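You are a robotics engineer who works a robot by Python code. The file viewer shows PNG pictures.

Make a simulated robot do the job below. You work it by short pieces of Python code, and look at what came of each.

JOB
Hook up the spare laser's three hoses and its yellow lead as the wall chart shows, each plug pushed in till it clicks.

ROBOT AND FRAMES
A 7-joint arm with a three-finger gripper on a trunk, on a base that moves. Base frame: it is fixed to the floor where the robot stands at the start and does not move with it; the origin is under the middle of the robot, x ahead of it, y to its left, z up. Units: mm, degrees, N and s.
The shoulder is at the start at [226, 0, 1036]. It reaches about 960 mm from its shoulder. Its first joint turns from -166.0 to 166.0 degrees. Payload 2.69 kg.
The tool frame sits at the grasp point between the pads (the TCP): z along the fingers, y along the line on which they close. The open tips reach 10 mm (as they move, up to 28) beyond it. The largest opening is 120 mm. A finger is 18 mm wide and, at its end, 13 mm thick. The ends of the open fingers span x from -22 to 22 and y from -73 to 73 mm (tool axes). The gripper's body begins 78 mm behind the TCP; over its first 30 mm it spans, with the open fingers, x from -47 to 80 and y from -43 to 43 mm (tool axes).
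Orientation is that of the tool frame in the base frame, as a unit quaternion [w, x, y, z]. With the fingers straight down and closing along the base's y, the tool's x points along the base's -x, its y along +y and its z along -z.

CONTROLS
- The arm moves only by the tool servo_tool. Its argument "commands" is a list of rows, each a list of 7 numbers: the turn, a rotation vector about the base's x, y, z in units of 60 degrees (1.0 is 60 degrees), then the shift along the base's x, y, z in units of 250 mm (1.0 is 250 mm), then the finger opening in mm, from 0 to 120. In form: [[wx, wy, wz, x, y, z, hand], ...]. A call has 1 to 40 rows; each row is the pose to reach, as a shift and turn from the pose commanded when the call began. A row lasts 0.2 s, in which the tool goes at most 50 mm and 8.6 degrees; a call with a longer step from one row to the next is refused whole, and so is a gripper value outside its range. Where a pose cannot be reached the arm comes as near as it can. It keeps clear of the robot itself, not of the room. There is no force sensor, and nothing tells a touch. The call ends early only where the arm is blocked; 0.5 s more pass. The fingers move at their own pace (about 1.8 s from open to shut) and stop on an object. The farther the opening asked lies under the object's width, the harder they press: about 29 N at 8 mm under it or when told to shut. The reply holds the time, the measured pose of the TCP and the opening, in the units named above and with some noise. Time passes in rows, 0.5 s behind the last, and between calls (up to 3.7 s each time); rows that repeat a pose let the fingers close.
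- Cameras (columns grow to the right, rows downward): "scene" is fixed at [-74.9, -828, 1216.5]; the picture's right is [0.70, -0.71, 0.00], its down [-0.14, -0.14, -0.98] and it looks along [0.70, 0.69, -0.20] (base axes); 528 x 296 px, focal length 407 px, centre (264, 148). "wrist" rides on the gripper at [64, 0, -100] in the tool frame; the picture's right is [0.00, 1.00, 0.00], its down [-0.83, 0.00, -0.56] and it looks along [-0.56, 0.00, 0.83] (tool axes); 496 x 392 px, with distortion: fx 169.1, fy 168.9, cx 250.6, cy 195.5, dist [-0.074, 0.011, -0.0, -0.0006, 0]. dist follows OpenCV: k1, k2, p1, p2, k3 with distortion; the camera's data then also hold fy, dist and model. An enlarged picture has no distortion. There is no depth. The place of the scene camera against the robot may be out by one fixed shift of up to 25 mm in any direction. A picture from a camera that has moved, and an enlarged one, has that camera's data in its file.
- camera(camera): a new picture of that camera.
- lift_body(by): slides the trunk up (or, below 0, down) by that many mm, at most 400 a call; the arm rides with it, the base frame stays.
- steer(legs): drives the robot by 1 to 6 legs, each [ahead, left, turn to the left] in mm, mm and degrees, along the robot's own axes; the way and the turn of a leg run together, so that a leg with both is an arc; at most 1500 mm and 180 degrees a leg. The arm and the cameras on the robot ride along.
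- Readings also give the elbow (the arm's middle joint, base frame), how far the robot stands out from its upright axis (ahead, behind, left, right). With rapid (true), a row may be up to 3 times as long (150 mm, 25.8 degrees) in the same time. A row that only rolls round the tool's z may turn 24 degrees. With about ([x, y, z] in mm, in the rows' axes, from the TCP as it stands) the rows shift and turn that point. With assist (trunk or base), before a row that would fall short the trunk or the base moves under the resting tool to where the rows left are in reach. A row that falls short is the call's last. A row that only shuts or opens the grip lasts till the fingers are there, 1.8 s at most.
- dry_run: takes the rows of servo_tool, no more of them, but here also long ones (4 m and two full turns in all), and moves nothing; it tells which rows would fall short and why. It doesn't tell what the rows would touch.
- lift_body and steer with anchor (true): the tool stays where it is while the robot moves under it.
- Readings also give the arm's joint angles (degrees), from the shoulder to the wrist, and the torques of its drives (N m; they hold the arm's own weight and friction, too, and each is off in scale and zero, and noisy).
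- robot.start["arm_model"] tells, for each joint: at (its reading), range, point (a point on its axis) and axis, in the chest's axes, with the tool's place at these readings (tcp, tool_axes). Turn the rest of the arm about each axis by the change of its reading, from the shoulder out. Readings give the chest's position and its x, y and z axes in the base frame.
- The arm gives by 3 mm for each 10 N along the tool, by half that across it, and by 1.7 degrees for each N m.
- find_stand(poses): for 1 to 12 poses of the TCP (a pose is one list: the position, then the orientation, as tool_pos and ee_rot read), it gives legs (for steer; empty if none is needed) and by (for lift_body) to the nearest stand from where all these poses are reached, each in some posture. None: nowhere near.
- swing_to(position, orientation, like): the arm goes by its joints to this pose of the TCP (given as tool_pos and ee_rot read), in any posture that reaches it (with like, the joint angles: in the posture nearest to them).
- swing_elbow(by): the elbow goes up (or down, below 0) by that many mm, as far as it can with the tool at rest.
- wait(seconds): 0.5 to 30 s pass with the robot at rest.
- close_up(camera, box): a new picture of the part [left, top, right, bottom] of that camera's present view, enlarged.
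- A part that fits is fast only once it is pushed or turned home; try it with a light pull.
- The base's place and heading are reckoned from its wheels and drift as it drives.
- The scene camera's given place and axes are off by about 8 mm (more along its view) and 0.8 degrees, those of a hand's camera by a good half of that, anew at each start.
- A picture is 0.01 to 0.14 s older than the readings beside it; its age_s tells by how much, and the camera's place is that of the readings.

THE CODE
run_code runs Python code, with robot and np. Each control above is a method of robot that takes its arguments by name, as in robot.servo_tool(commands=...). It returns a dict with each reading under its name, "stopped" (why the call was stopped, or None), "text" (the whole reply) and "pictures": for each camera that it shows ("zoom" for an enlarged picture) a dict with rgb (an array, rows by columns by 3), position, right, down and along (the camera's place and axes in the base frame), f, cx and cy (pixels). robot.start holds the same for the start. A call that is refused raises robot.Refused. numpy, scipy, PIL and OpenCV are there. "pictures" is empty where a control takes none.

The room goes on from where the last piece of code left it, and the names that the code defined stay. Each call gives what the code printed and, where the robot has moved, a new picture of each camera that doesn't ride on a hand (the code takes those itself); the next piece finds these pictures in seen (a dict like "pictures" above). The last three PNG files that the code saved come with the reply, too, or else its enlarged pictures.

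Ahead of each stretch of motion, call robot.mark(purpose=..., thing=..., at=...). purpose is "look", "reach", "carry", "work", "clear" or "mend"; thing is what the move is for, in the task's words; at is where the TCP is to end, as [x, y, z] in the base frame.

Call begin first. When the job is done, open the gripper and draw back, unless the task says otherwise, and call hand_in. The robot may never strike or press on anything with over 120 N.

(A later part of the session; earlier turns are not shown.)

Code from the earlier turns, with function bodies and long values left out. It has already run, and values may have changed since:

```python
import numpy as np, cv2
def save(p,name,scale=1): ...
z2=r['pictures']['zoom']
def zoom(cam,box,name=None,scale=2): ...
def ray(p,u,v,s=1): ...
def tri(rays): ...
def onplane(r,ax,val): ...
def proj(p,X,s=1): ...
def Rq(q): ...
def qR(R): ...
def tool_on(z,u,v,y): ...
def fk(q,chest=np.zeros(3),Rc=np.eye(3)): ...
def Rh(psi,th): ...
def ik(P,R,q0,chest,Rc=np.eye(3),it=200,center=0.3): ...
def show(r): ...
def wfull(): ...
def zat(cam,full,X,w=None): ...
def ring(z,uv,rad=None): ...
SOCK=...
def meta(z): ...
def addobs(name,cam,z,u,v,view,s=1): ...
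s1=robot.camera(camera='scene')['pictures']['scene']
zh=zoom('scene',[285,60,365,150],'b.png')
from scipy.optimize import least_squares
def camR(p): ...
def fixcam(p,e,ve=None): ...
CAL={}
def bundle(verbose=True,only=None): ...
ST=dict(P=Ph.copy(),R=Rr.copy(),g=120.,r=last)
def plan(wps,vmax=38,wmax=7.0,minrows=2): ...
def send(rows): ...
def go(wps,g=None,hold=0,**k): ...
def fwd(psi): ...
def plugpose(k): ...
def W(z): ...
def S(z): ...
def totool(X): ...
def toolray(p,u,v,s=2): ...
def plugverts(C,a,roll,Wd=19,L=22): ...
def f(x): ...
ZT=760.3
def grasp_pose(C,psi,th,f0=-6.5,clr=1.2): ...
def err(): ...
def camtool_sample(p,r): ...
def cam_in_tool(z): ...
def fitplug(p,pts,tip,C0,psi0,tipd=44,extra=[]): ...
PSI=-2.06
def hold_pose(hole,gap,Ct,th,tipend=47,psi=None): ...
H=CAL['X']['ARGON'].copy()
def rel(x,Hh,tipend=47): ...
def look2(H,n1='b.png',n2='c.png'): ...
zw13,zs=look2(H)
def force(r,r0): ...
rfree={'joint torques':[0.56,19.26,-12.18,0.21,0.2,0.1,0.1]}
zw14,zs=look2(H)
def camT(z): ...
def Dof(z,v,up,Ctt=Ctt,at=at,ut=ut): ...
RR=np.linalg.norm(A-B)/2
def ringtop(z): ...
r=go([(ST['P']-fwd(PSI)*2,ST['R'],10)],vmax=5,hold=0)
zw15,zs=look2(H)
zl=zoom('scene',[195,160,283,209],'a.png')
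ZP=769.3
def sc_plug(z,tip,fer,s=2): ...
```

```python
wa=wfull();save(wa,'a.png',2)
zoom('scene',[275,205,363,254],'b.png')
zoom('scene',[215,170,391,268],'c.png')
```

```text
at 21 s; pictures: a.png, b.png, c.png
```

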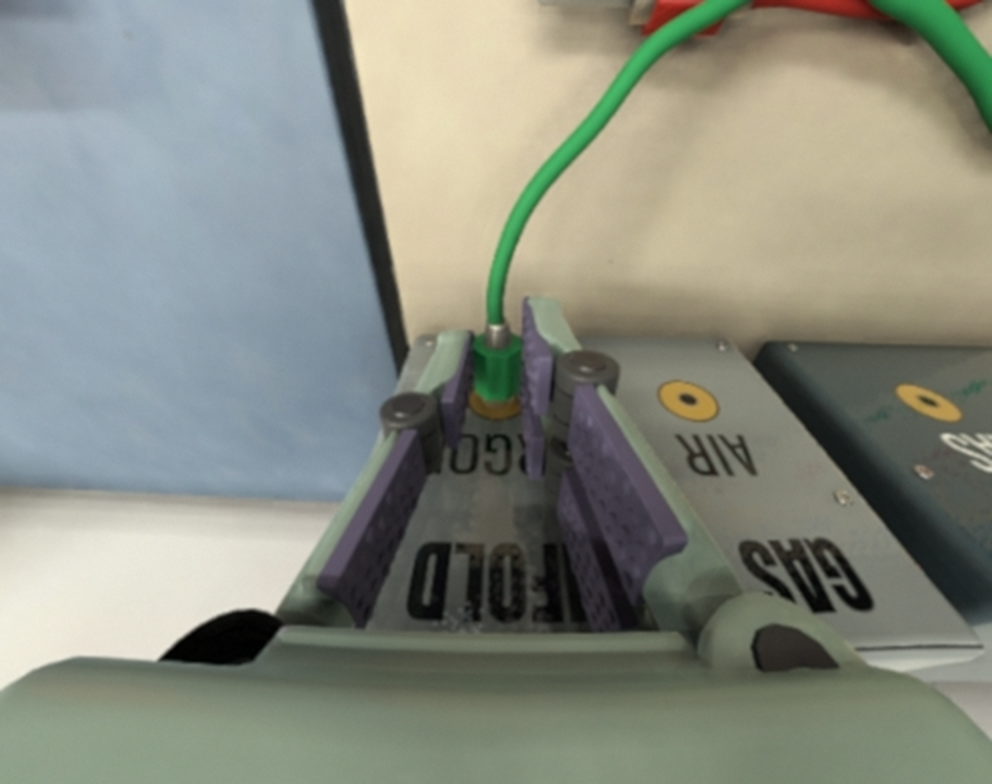

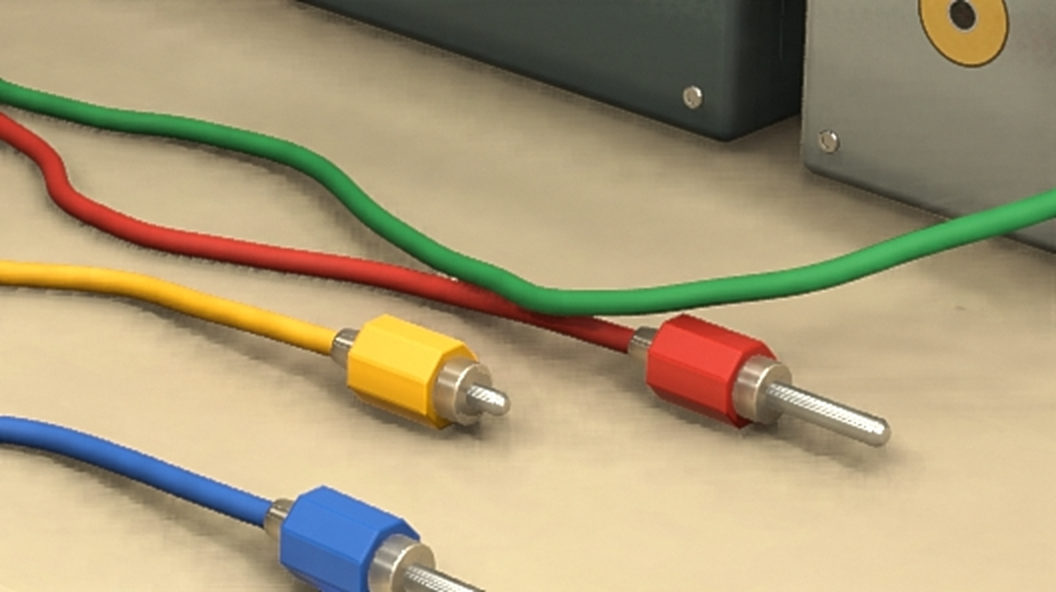

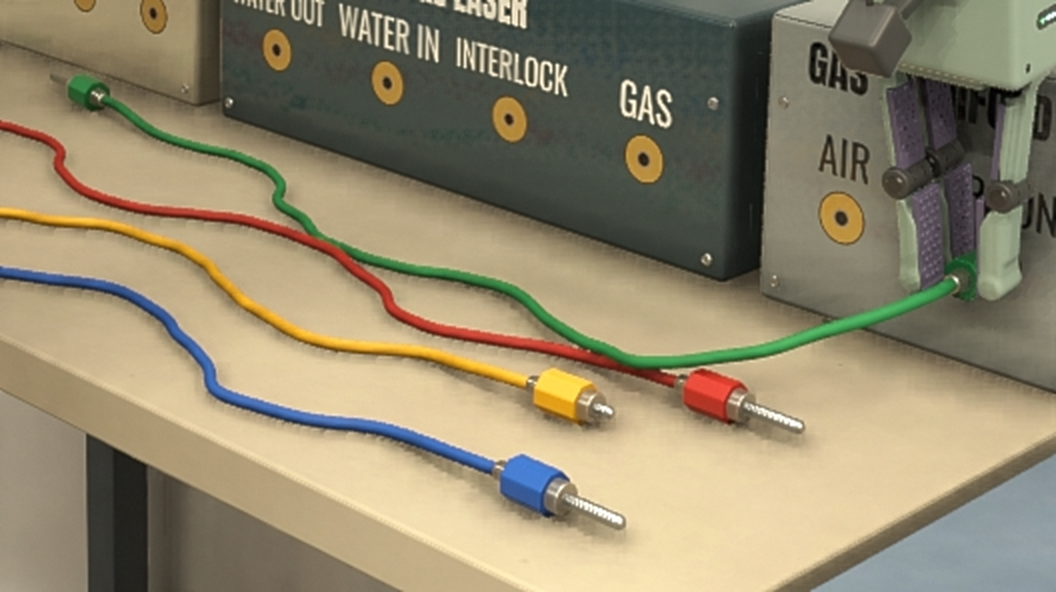

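```python
zc=zoom('scene',[245,195,305,229],'a.png')
z2b=robot.close_up(camera="scene",box=[190,115,350,215])['pictures']['zoom']
save(np.vstack([z2['rgb'][170:],z2b['rgb'][170:]]),'b.png',2.5)
zt=zoom('scene',[245,135,425,200],'c.png')
```

```text
at 21 s; pictures: a.png, b.png, c.png
```

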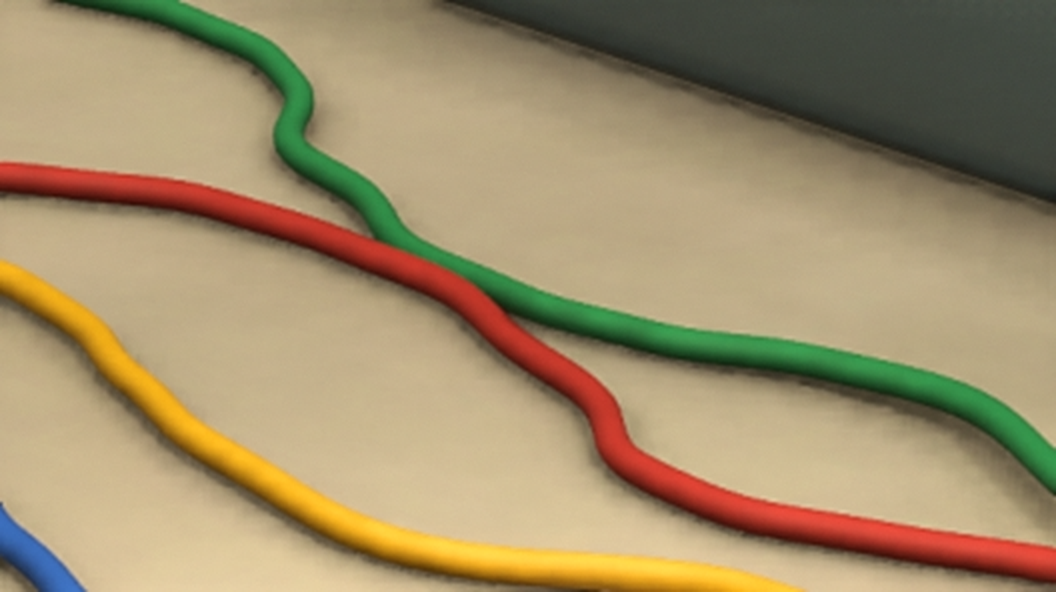

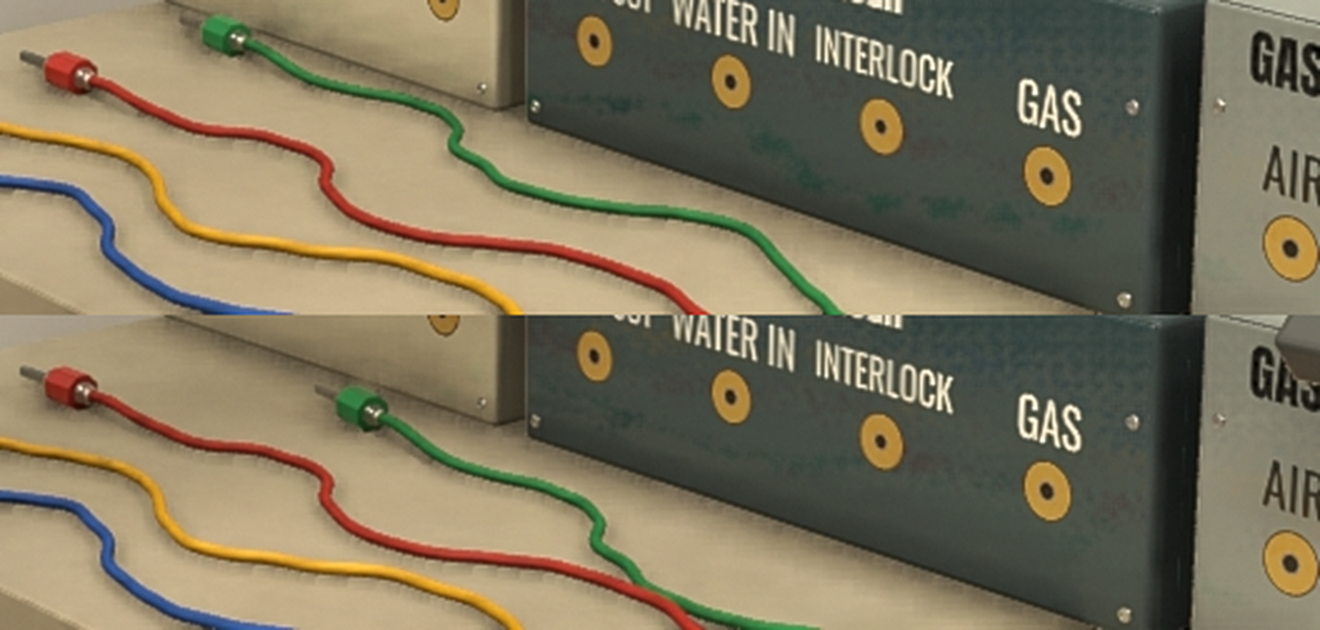

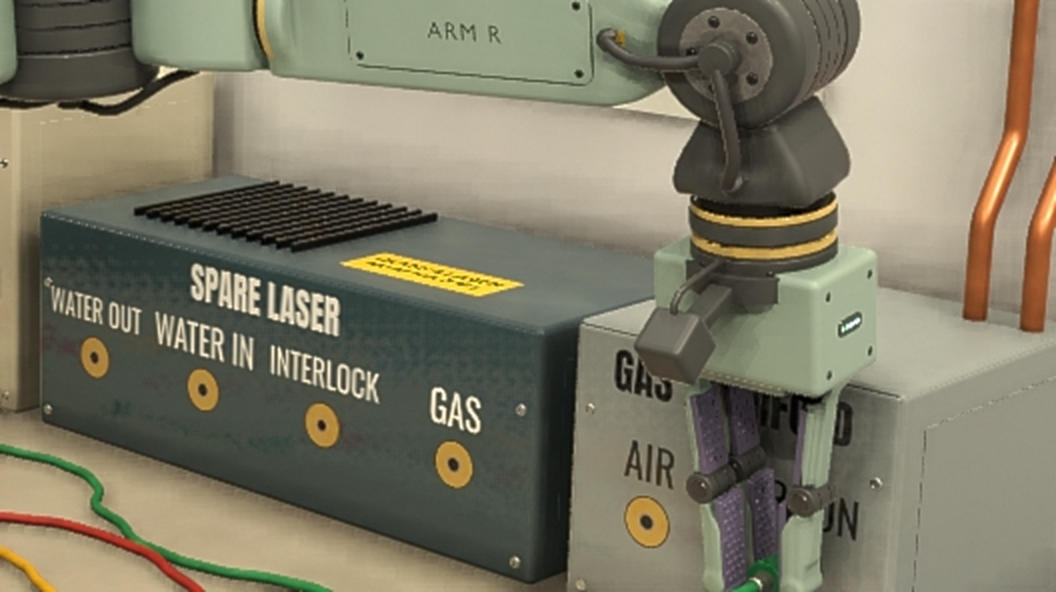

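```python
from scipy import ndimage as ndi
def cmask(im,c):
    hsv=cv2.cvtColor(im,cv2.COLOR_RGB2HSV).astype(int);h,s,v=hsv[...,0],hsv[...,1],hsv[...,2]
    if c=='g': return (h>55)&(h<85)&(s>130)&(v>35)
    if c=='r': return ((h<7)|(h>172))&(s>140)&(v>50)
    if c=='b': return (h>100)&(h<120)&(s>130)&(v>50)
    if c=='y': return (h>15)&(h<28)&(s>175)&(v>90)
def ridge(m,minr=1.2):
    d=ndi.distance_transform_edt(m);d=ndi.gaussian_filter(d,0.7)
    k=((d>=np.roll(d,1,0))&(d>=np.roll(d,-1,0))&(d-(np.roll(d,2,0)+np.roll(d,-2,0))/2>0.6))|((d>=np.roll(d,1,1))&(d>=np.roll(d,-1,1))&(d-(np.roll(d,2,1)+np.roll(d,-2,1))/2>0.6))
    return np.argwhere(k&(d>minr))[:,::-1]
zsg=zoom('scene',[285,195,395,257])
sp=ridge(cmask(zsg['rgb'],'g'));from scipy.spatial import cKDTree;kt=cKDTree(sp)
for uv in [(496,300),(503,250),(520,210),(550,175),(590,135),(620,90),(650,48),(690,22),(730,4),(920,20),(955,60),(985,110)]:
    o,d=ray(W(wa),*uv,2);zz_=np.arange(762,830,0.5);P=np.array([onplane((o,d),2,z) for z in zz_])
    e=kt.query([proj(S(zsg),p) for p in P])[0];i=e.argmin();print(uv,P[i],round(e[i],1))
for n,uv,ax,val in [('laser top',(545,330),0,916.5),('manif top',(583,322),0,915.5)]: print(n,onplane(ray(S(zt),*uv,2),ax,val))
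print('chiller top',onplane(ray(S(z2),200,57,1),0,934))
```

```text
(496, 300) [ 864.02 -317.98  814.5 ] 0.6
(503, 250) [ 847.77 -315.11  812.5 ] 0.5
(520, 210) [ 836.78 -309.65  809.5 ] 0.3
(550, 175) [ 828.24 -300.51  804.5 ] 0.4
(590, 135) [ 818.55 -288.59  799.  ] 0.6
(620, 90) [ 807.75 -280.5   795.5 ] 0.5
(650, 48) [ 798.08 -272.51  791.5 ] 0.5
(690, 22) [ 792.05 -261.11  787.5 ] 0.1
(730, 4) [ 787.8 -249.4  784. ] 0.1
(920, 20) [ 789.52 -180.24  769.5 ] 0.8
(955, 60) [ 798.56 -158.35  767.  ] 0.2
(985, 110) [ 811.79 -131.75  764.  ] 0.3
laser top [ 916.5  -167.79  899.9 ]
manif top [ 915.5  -190.93  908.7 ]
chiller top [934.   243.61 965.8 ]
at 21 s; pictures: 087_zoom.png
```

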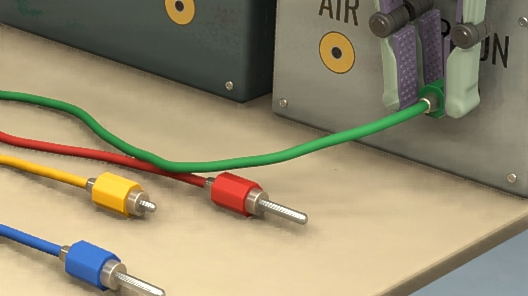

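```python
def grip(g):
    return send([[0,0,0,0,0,0,float(g)]])
robot.mark(purpose="clear",thing="green plug in ARGON",at=list(ST['P']+[-12,0,28]))
r=grip(32)
ZT=760.3
C,psi=plugpose('rR');C=C-fwd(psi)*(-0.0);Pg,Rg=grasp_pose(C,psi,8,clr=2.0);print(C,psi,Pg)
robot.mark(purpose="reach",thing="red hose's right plug",at=list(Pg))
P0=ST['P'].copy();Pe=Pg+fwd(psi)*64+[0,0,2]
r=go([(P0+[-6,0,24],ST['R'],32),(np.array([825,-318,872]),Rh(-45,8),32),(Pe+[3,0,55],Rh(-86,8),32),(Pe,Rg,32)],hold=0)
w7=wfull();camtool_sample(w7,r);save(w7,'a.png',2)
zw16=zoom('wrist',[190,70,310,190],'b.png')
zs=zat('scene',S(s1),C+[30,-30,20]);save(zs,'c.png',2)
```

```text
t 21.8 stopped None pos [877.1, -318.1, 839.8] err [-0.43  0.09 -0.13] [0.25, -0.04, 0.12] open 31.9 q [4.7, 94.1, 89.3, 79.2, -86.0, -90.5, -81.9] elbow [771.4, 34.5, 1063.7] tq [1.31, 19.55, -11.49, 0.16, 0.11, -0.01, 0.12] chest [317.4, 101.0, 1035.8]
[ 782.3  -257.35  769.48] -90.89916017811913 [ 782.47 -246.98  792.89]
t 25.5 stopped None pos [781.9, -309.7, 795.1] err [0.44 1.27 0.21] [0.13, 0.03, 0.17] open 31.9 q [-2.8, 87.7, 88.9, 98.0, -87.3, -83.5, -4.4] elbow [776.0, 84.3, 1020.3] tq [0.48, 16.58, -12.21, 1.07, 0.15, 0.39, 0.05] chest [318.0, 100.9, 1034.6]
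at 25 s; pictures: scene, a.png, b.png, c.png
```

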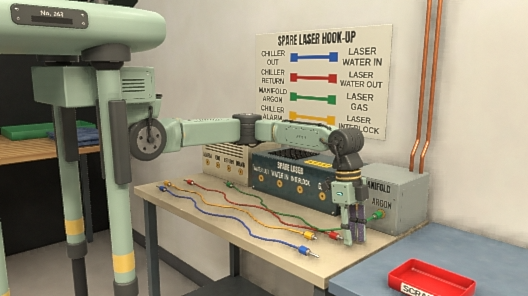

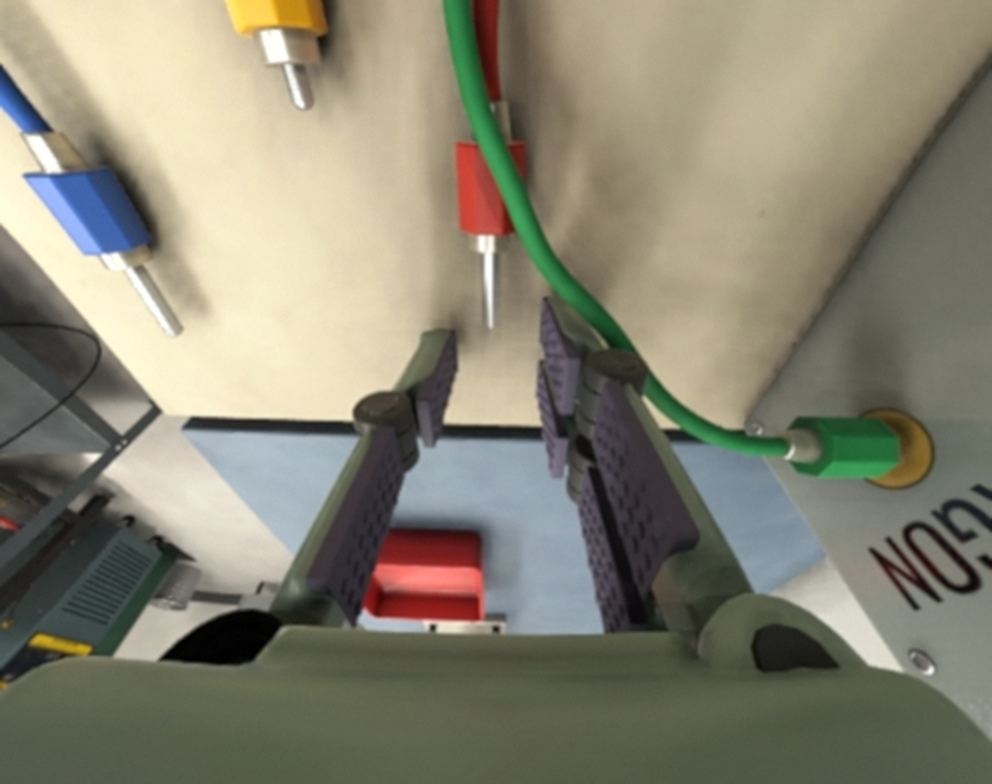

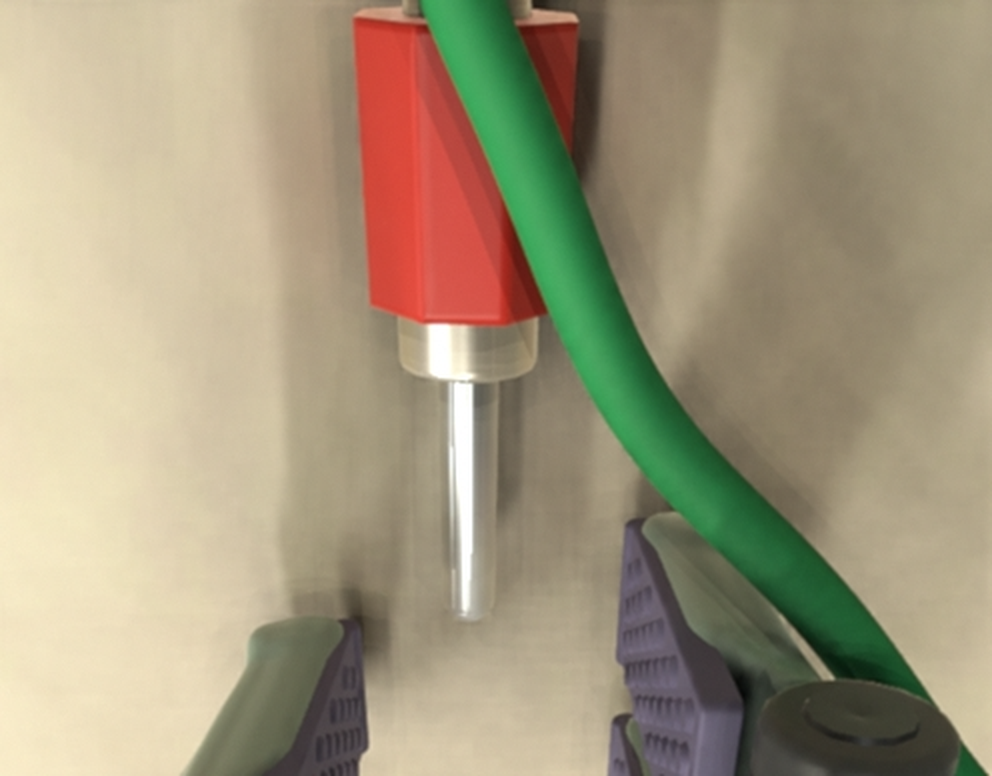

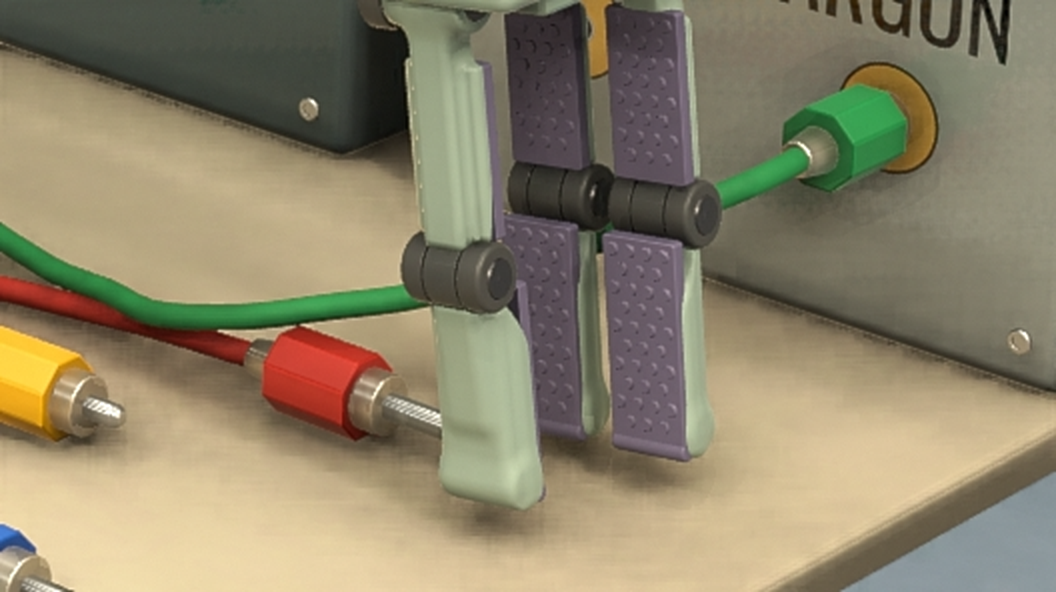

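```python
def fitlying(p,pts,tip,C0,psi0,tipd=44):
    def f(x):
        C=np.r_[x[:2],ZP];V=plugverts(C,fwd(x[2]),0,18,22);o=[]
        for (e,i),uv in pts.items(): o+=list(proj(p,V[8*e+i],2)-uv)
        if tip is not None: o+=list(proj(p,C+fwd(x[2])*tipd,2)-tip)
        return o
    s=least_squares(f,np.r_[C0[:2],psi0]);return np.r_[s.x[:2],ZP],s.x[2],np.abs(s.fun).max()
pts={(0,2):(415,23),(0,3):(355,19),(0,0):(578,25),(1,2):(422,323),(1,1):(505,324),(1,3):(371,305)}
print(fitplug(W(zw16),pts,(471,600),C,psi))
C,psi,e=fitlying(W(zw16),pts,(471,600),C,psi);print(C,psi,e)
Pg,Rg=grasp_pose(C,psi,8,f0=-6.7,clr=2.2);print(Pg)
r=go([(Pg+fwd(psi)*12+[0,0,1.2],Rg,32),(Pg,Rg,32)],vmax=14)
w8=wfull();camtool_sample(w8,r);save(w8,'a.png',2)
zw17=zoom('wrist',[195,135,305,225],'b.png')
zs=zat('scene',S(s1),C+[0,0,15]);save(zs,'c.png',2)
```

```text
(array([ 782.23, -256.75,  767.09,  -91.56,    1.75,    1.39]), np.float64(2.4107322398263022))
[ 782.23 -256.25  769.3 ] -91.64047932208983 5.2031843750858116
[ 782.53 -245.69  793.09]
t 27.3 stopped None pos [783.1, -245.4, 792.0] err [ 0.57  0.29 -1.09] [-0.11, 0.04, -0.15] open 31.9 q [-13.2, 87.2, 89.0, 107.7, -87.1, -83.7, -2.6] elbow [774.0, 149.3, 1016.5] tq [0.2, 15.46, -11.99, 0.64, -0.06, 0.07, 0.14] chest [318.0, 101.9, 1034.2]
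at 27 s; pictures: scene, a.png, b.png, c.png
```

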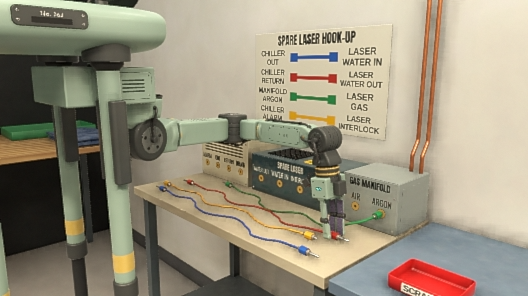

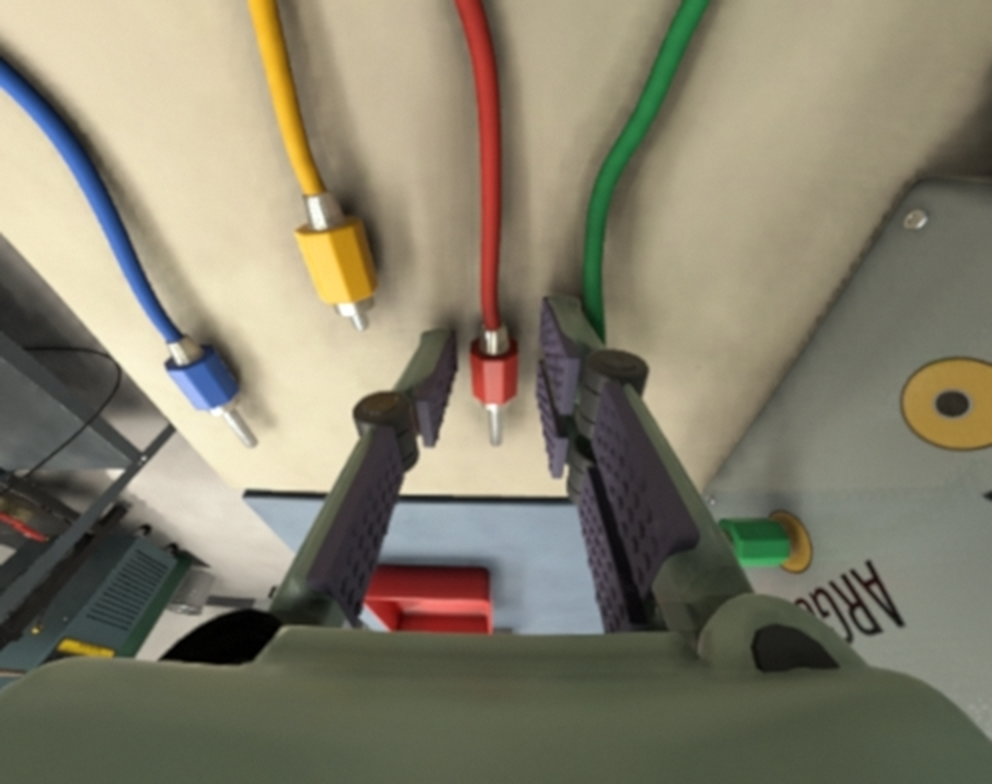

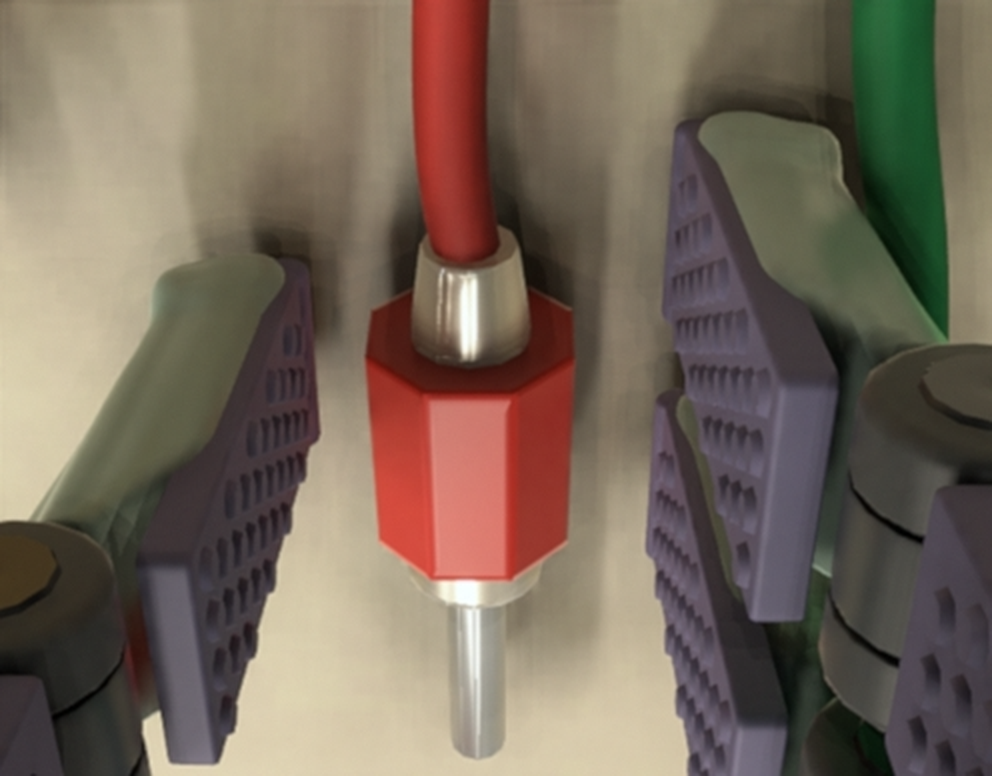

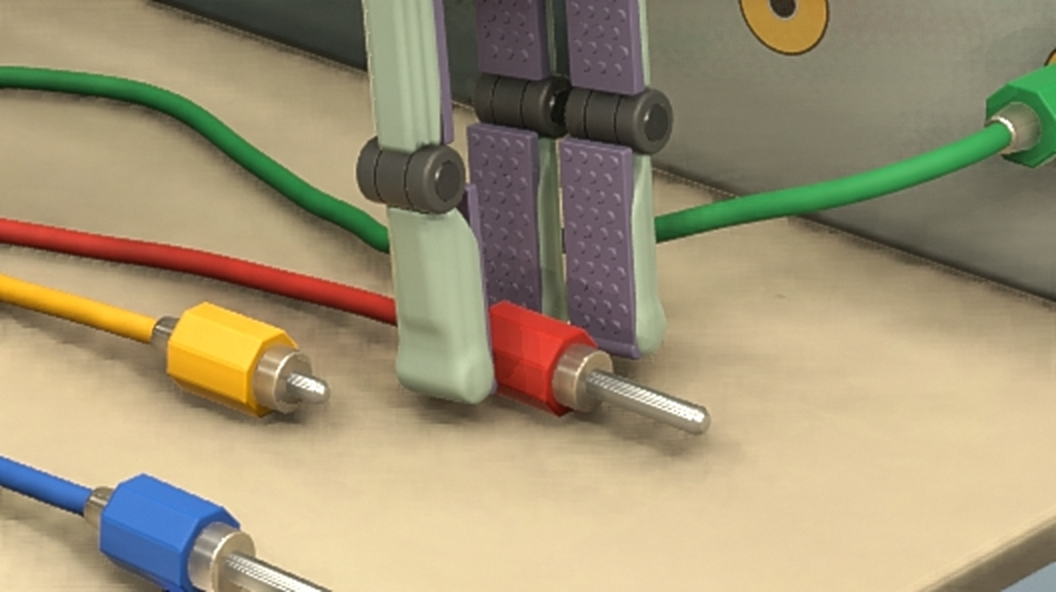

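```python
r=go([(ST['P']+fwd(psi)*1.0+[-0.6,0,0.4],ST['R'],10)],g=10,hold=1)
zq=zoom('wrist',[195,150,305,240],'a.png')
assert 17<r['opening']<20.5
Ct=np.array([-7.4,0.0,24.5]);th=8
H=CAL['X']['WOUT'].copy()
P1,R1=hold_pose(H,8,Ct,th);print(P1)
robot.mark(purpose="carry",thing="red hose's right plug to the laser's WATER OUT socket",at=list(P1))
P0=ST['P'].copy()
r=go([(P0+[-2,4,40],Rh(-90,th),10),(np.array([785,-150,945]),Rh(-55,th),10),(np.array([805,30,1000]),Rh(-15,th),10),(np.array([830,155,940]),Rh(-3,th),10),(P1-fwd(PSI)*8+[0,0,12],R1,10),(P1,R1,10)],hold=1)
rfree=r
w9=wfull();camtool_sample(w9,r)
zw18,zs=look2(H)
```

```text
t 28.4 stopped None pos [781.6, -245.5, 792.9] err [-0.3   1.19 -0.59] [-0.11, 0.04, -0.15] open 18.3 q [-13.1, 87.2, 89.0, 107.7, -87.1, -83.7, -2.7] elbow [776.5, 147.8, 1015.9] tq [0.69, 15.1, -12.05, 0.96, 0.0, 0.21, 0.08] chest [318.0, 102.0, 1034.2]
[861.6  171.79 838.27]
t 33.0 stopped None pos [862.6, 172.8, 837.5] err [ 1.    1.01 -0.77] [0.03, -0.03, -0.01] open 18.7 q [-70.2, 89.9, 84.9, 120.6, -86.5, -89.1, -48.2] elbow [573.1, 429.6, 1042.2] tq [1.31, 13.06, -10.97, -0.01, 0.23, 0.3, 0.05] chest [319.6, 101.3, 1038.6]
at 33 s; pictures: scene, a.png, b.png, c.png
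```

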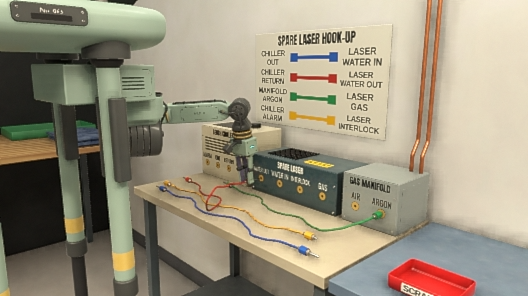

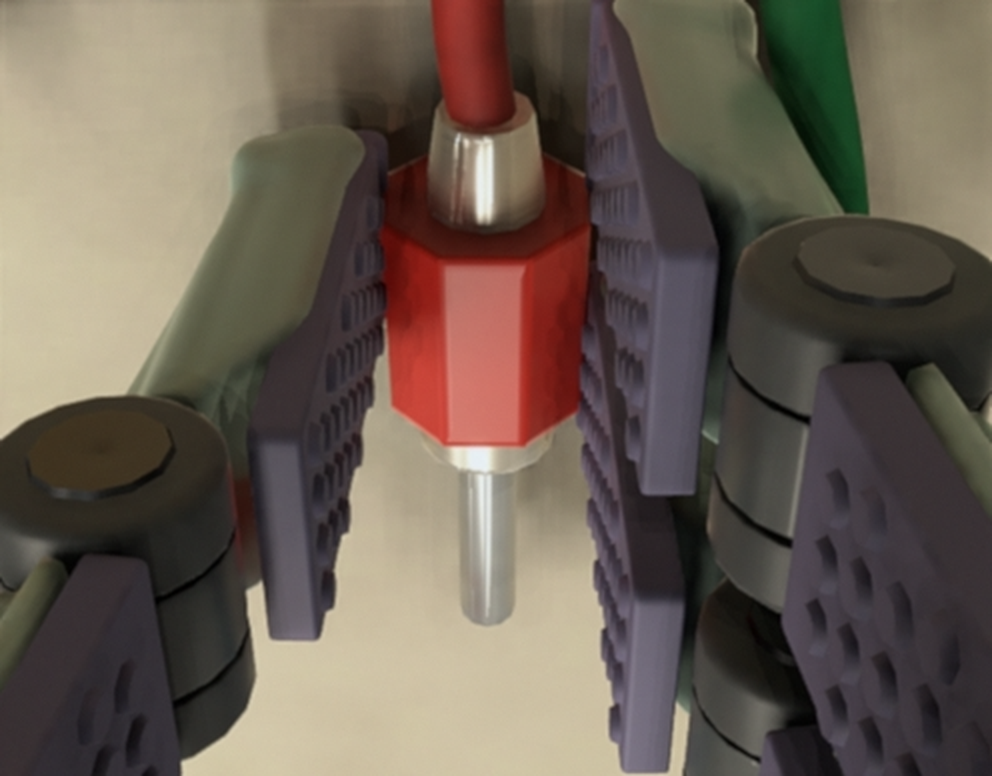

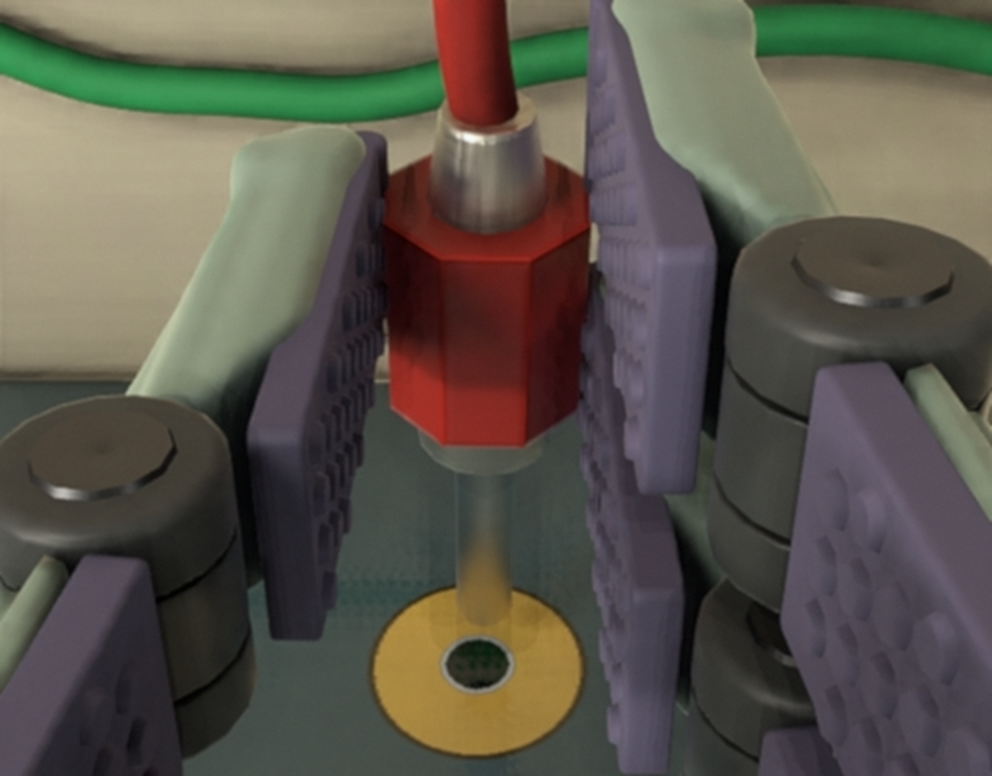

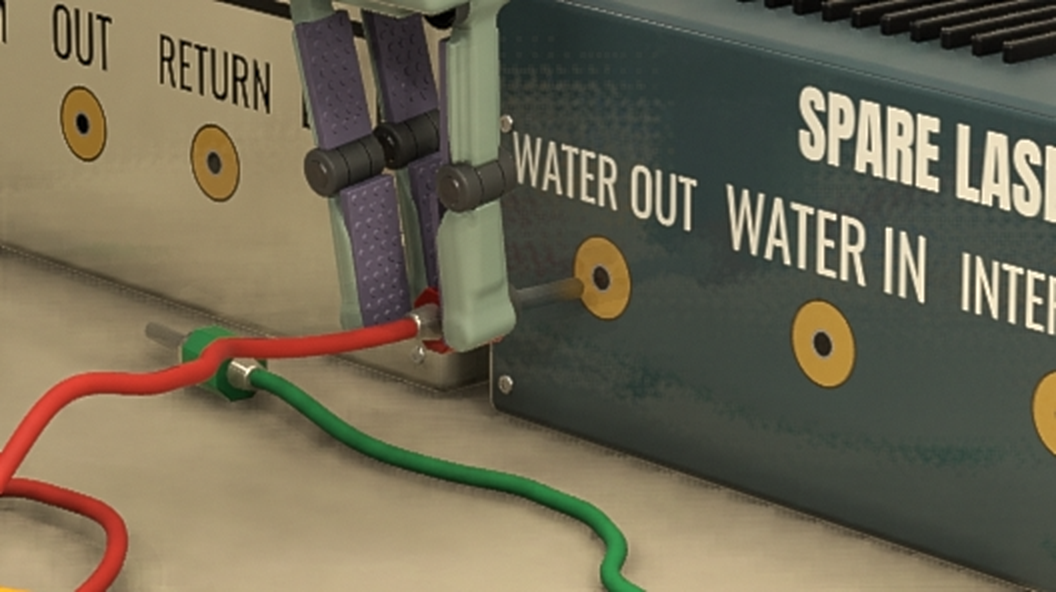

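```python
def pinhole(zw,tw,hw,zs,ts,hs,name=None,view=None):
    Xt,e=tri([ray(W(zw),*tw,2),ray(S(zs),*ts,2)]);Hh,e2=tri([ray(W(zw),*hw,2),ray(S(zs),*hs,2)])
    d=Hh-Xt;dd=np.array([d@fwd(PSI)-3,d@fwd(PSI+90),d[2]])
    r=ST['r'];Tt=Rq(r['ee_rot']).T@(Xt-np.array(r['tool_pos']))
    print('tip',Xt,'in tool',Tt,'hole',Hh,np.array([e[0],e2[0]]),'gap,left,up',dd)
    return dd,Xt,Hh
def holes(zw,zs,H):
    a=ring(zw,proj(W(zw),H));b=ring(zs,proj(S(zs),H))
    print('auto hole',None if a is None else a[0]*2+.5,None if b is None else b[0]*2+.5)
holes(zw18,zs,H)
dd,Xt,Hh=pinhole(zw18,(484,600),(478,663),zs,(574,288),(601,277))
pts={(0,1):(531,260),(0,2):(442,260),(0,3):(383,224),(0,0):(591,228),(0,4):(388,177),(0,7):(588,178),(1,1):(524,445),(1,2):(445,444),(1,3):(390,408),(1,0):(580,411)}
x,e=fitplug(W(zw18),pts,(484,600),H-fwd(PSI)*55,PSI);print(x,e,rel(x,Hh),Rq(r['ee_rot']).T@(x[:3]-r['tool_pos']))
save(zs['rgb'][110:175,240:330],'a.png',10)
zoom('scene',[145,155,300,242],'b.png')
```

```text
auto hole [477.77 662.86] [600.68 278.06]
tip [917.61 171.09 813.58] in tool [-51.16   0.26  31.37] hole [927.67 169.91 815.14] [0.02 0.19] gap,left,up [ 7.09 -0.82  1.56]
[872.24 173.31 814.84  -2.84  -0.28  -0.43] 2.999961292335854 [ 8.52 -0.76  0.53] [-6.35  0.84 23.78]
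at 33 s; pictures: a.png, b.png
```

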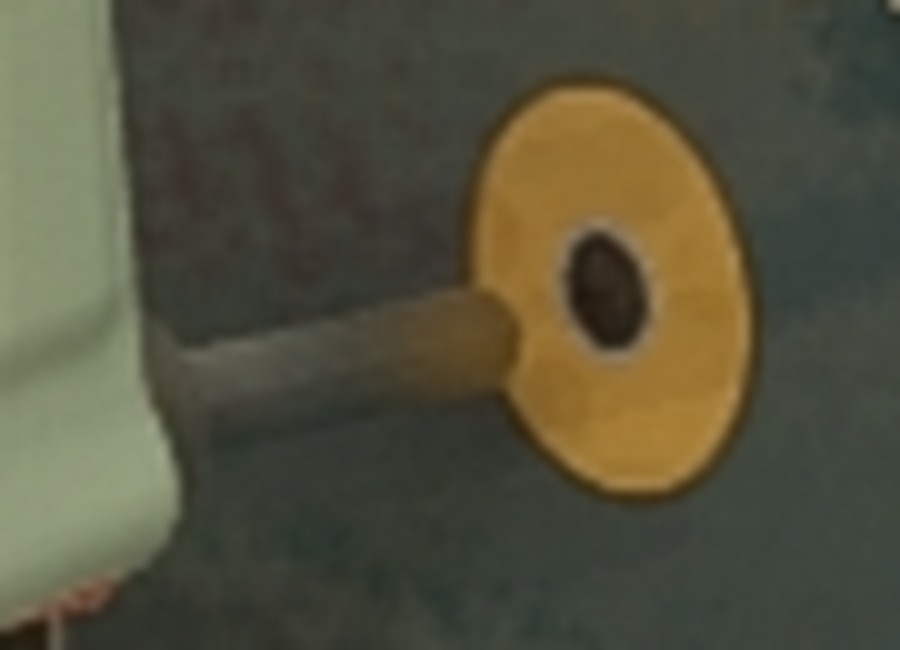

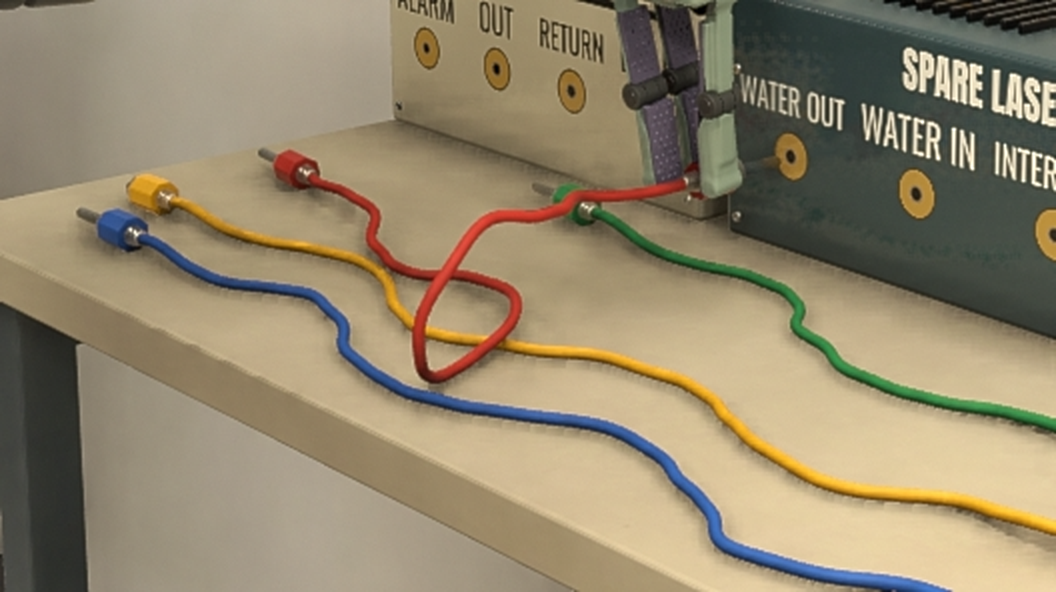

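```python
def insert(dd,what,pin=30,first=8,over=5.3):
    rfree=ST['r'];P0=ST['P'].copy();a=fwd(PSI)
    Pa=P0+fwd(PSI+90)*dd[1]+[0,0,dd[2]]
    robot.mark(purpose="work",thing=what,at=list(Pa+a*(dd[0]+pin)))
    r=go([(Pa+a*max(dd[0]-3,1),ST['R'],10),(Pa+a*(dd[0]+first),ST['R'],10)],vmax=6)
    F=force(r,rfree);moved=(np.array(r['tool_pos'])-rfree['tool_pos'])@a-dd[0];print('force',F,'depth',round(moved,1))
    if F[0]>9 or moved<first-4.2:
        print('NOT IN');return False,rfree
    r=go([(Pa+a*(dd[0]+pin+over),ST['R'],10)],vmax=7,hold=1)
    F=force(r,rfree);moved=(np.array(r['tool_pos'])-rfree['tool_pos'])@a-dd[0];print('force',F,'depth',round(moved,1))
    return True,rfree
addobs('WOUT','w',zw18,477.8,662.9,'w9',2)
ok,rfree=insert([7.1,-0.8,1.3],"push the red hose's right plug into WATER OUT")
zw19,zs=look2(H)
Ctt=np.array([-8.1,0,24.6])
print('body front',Dof(zw19,445,9,Ctt),'ring',Dof(zw19,ringtop(zw19)+2,RR,Ctt),ringtop(zw19))
```

```text
t 34.4 stopped None pos [877.4, 171.7, 838.9] err [ 0.74  1.25 -0.67] [0.03, -0.03, -0.01] open 18.7 q [-68.2, 89.9, 84.7, 117.7, -86.4, -89.3, -47.3] elbow [586.4, 422.7, 1041.4] tq [1.32, 13.47, -11.52, 0.16, 0.22, 0.26, 0.1] chest [319.6, 101.3, 1038.6]
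force [-0.44  0.05  1.64] depth 7.7
t 36.0 stopped None pos [899.7, 169.6, 839.5] err [-4.24  0.13 -0.07] [0.16, 0.77, 0.0] open 18.7 q [-64.8, 89.8, 84.7, 112.4, -86.6, -90.0, -45.4] elbow [603.0, 412.0, 1041.7] tq [1.92, 15.96, -14.41, -2.04, 2.99, 2.95, 0.14] chest [317.5, 101.7, 1038.7]
force [14.25  0.01  2.3 ] depth 30.1
body front 10.43037645598527 ring 16.087646213668393 516.5
at 36 s; pictures: scene, b.png, c.png
```

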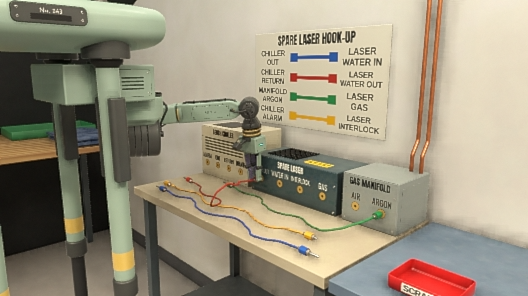

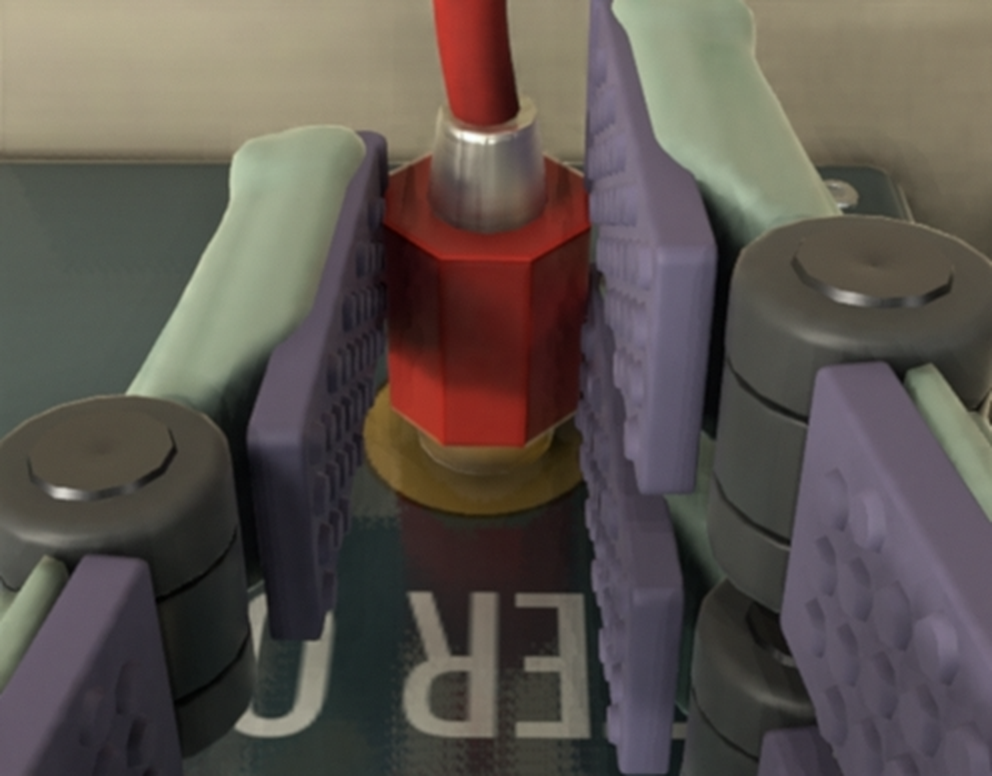

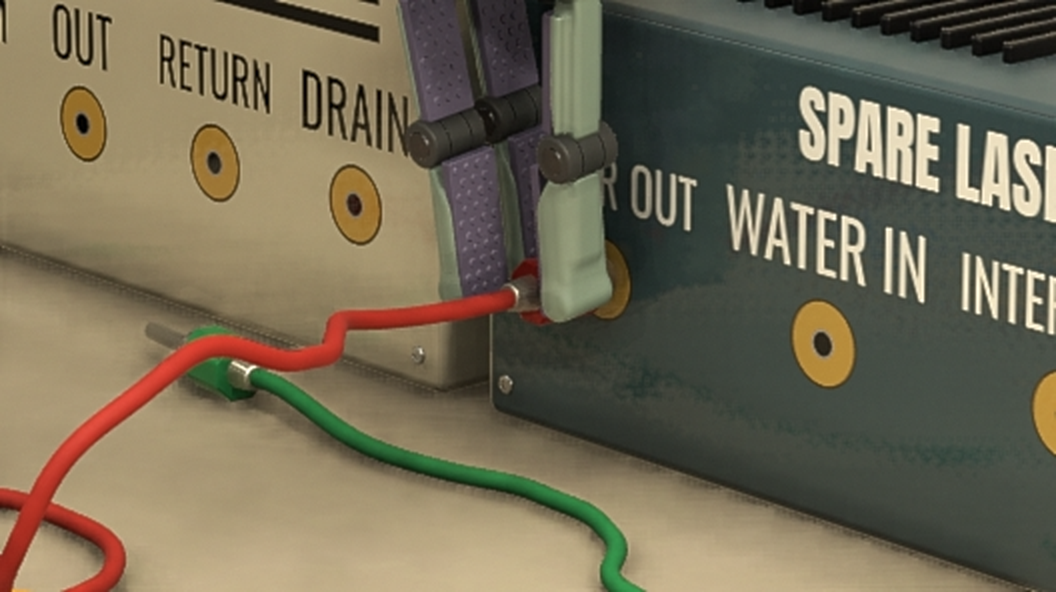

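```python
def pull(what,rfree,by=4.8):
    a=fwd(PSI);p0=np.array(ST['r']['tool_pos']);lag=(ST['P']-p0)@a
    robot.mark(purpose="work",thing=what,at=list(p0))
    r=go([(ST['P']-a*(lag+by),ST['R'],10)],vmax=6)
    print('force',force(r,rfree),'came out by',round((p0-r['tool_pos'])@a,1));return r
r=pull("light pull on the red plug in WATER OUT",rfree)
zw20=zoom('wrist',[195,150,305,240],'b.png');print(ringtop(zw20))
zl=zoom('scene',[150,165,238,214],'a.png')
```

```text
t 37.0 stopped None pos [899.2, 171.6, 838.4] err [ 4.3   1.8  -1.17] [0.02, -0.49, -0.01] open 18.7 q [-65.8, 90.5, 84.8, 113.8, -86.5, -88.6, -45.9] elbow [598.6, 413.8, 1041.8] tq [-1.69, 14.61, -11.02, 2.24, -1.24, -1.95, 0.14] chest [318.8, 100.9, 1035.6]
force [-11.54   2.34   6.62] came out by 0.6
520.5
at 37 s; pictures: scene, b.png, a.png
```

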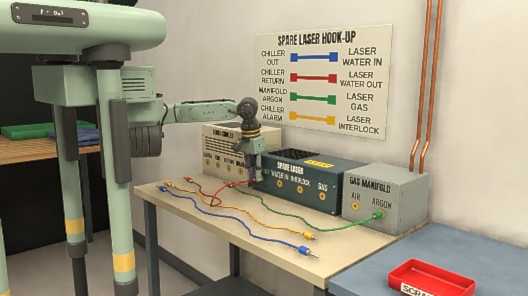

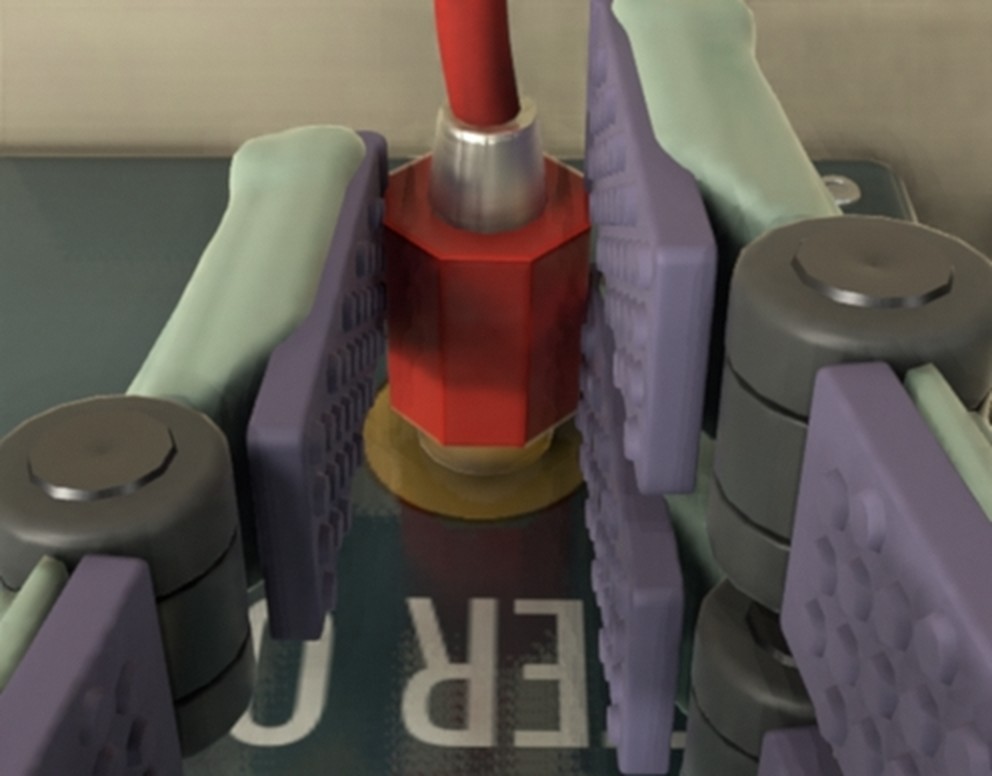

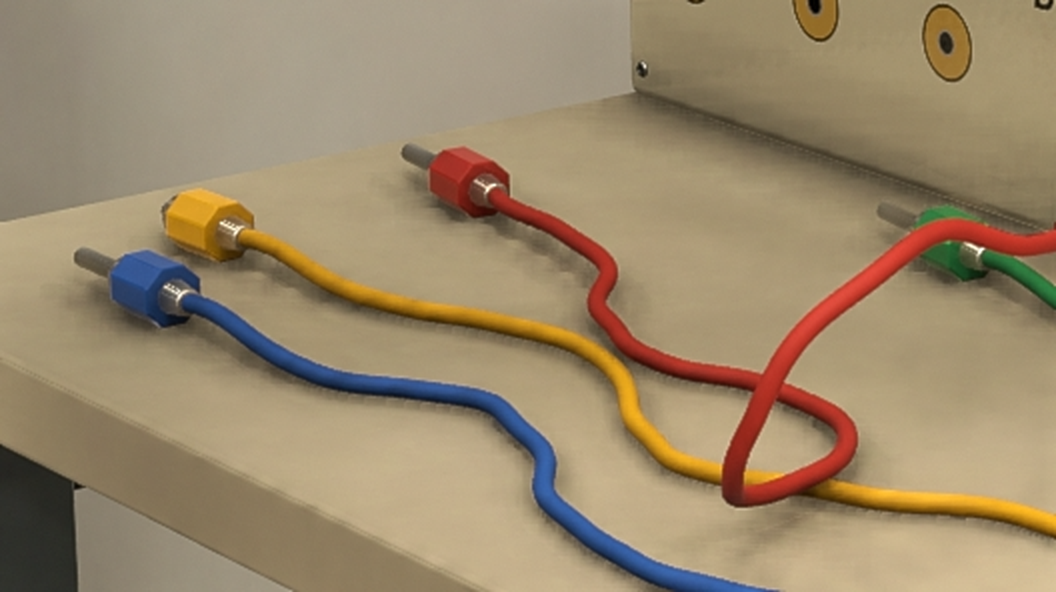

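```python
# front box of the hand, from the earlier scene picture
Rm=Rq([0.074,0.715,0.691,-0.074]);Tm=np.array([811.2,-190.2,990.6])
for uv in [(535,366),(590,358),(530,277)]: print(onplane(toolray(S(zh),*uv),0,-47))
t,f,psi,L=sc_plug(zl,(410,152),(494,197));print(t,f,psi,L)
C=f+21*fwd(psi);th=13.5
Pg,Rg=grasp_pose(C,psi,th,f0=-6.8,clr=1.5);print(C,Pg)
robot.mark(purpose="clear",thing="red plug in WATER OUT",at=list(ST['P']+[-8,0,28]))
r=grip(34)
robot.mark(purpose="reach",thing="red hose's left plug",at=list(Pg))
P0=ST['P'].copy()
r=go([(P0+[-6,0,25],ST['R'],34),(np.array([840,250,895]),Rh(25,11),34),(Pg+[2,-40,75],Rh(psi-10,th),34),(Pg+[0,0,32],Rg,34)],hold=1)
w10=wfull();camtool_sample(w10,r);save(w10,'a.png',2)
zw21=zoom('wrist',[195,125,305,215],'b.png')
zs=zat('scene',S(s1),C+[0,0,25]);save(zs,'c.png',2)
```

```text
[-47.   -29.64 -89.75]
[-47.     5.6  -90.15]
[ -47.    -25.47 -124.65]
[823.43 506.36 769.3 ] [812.01 441.59 769.3 ] 80.0030818817998 65.76831645098521
[815.66 462.27 769.3 ] [813.35 449.18 793.97]
t 37.8 stopped None pos [895.5, 169.2, 838.5] err [ 0.6  -0.6  -1.07] [-0.08, 0.21, -0.01] open 33.5 q [-65.8, 90.5, 84.8, 113.8, -87.0, -89.1, -45.8] elbow [598.6, 413.8, 1041.8] tq [1.09, 14.58, -11.73, 0.13, 0.06, 0.12, 0.09] chest [319.1, 100.8, 1036.8]
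t 41.3 stopped None pos [813.6, 448.4, 825.9] err [ 0.25 -0.78 -0.07] [-0.12, 0.06, -0.05] open 33.5 q [-90.7, 90.4, 88.0, 106.8, -77.8, -93.2, -95.4] elbow [448.5, 461.6, 1038.7] tq [0.53, 16.18, -11.87, 0.59, 0.45, 0.01, 0.04] chest [318.7, 101.7, 1038.5]
at 41 s; pictures: scene, a.png, b.png, c.png
```

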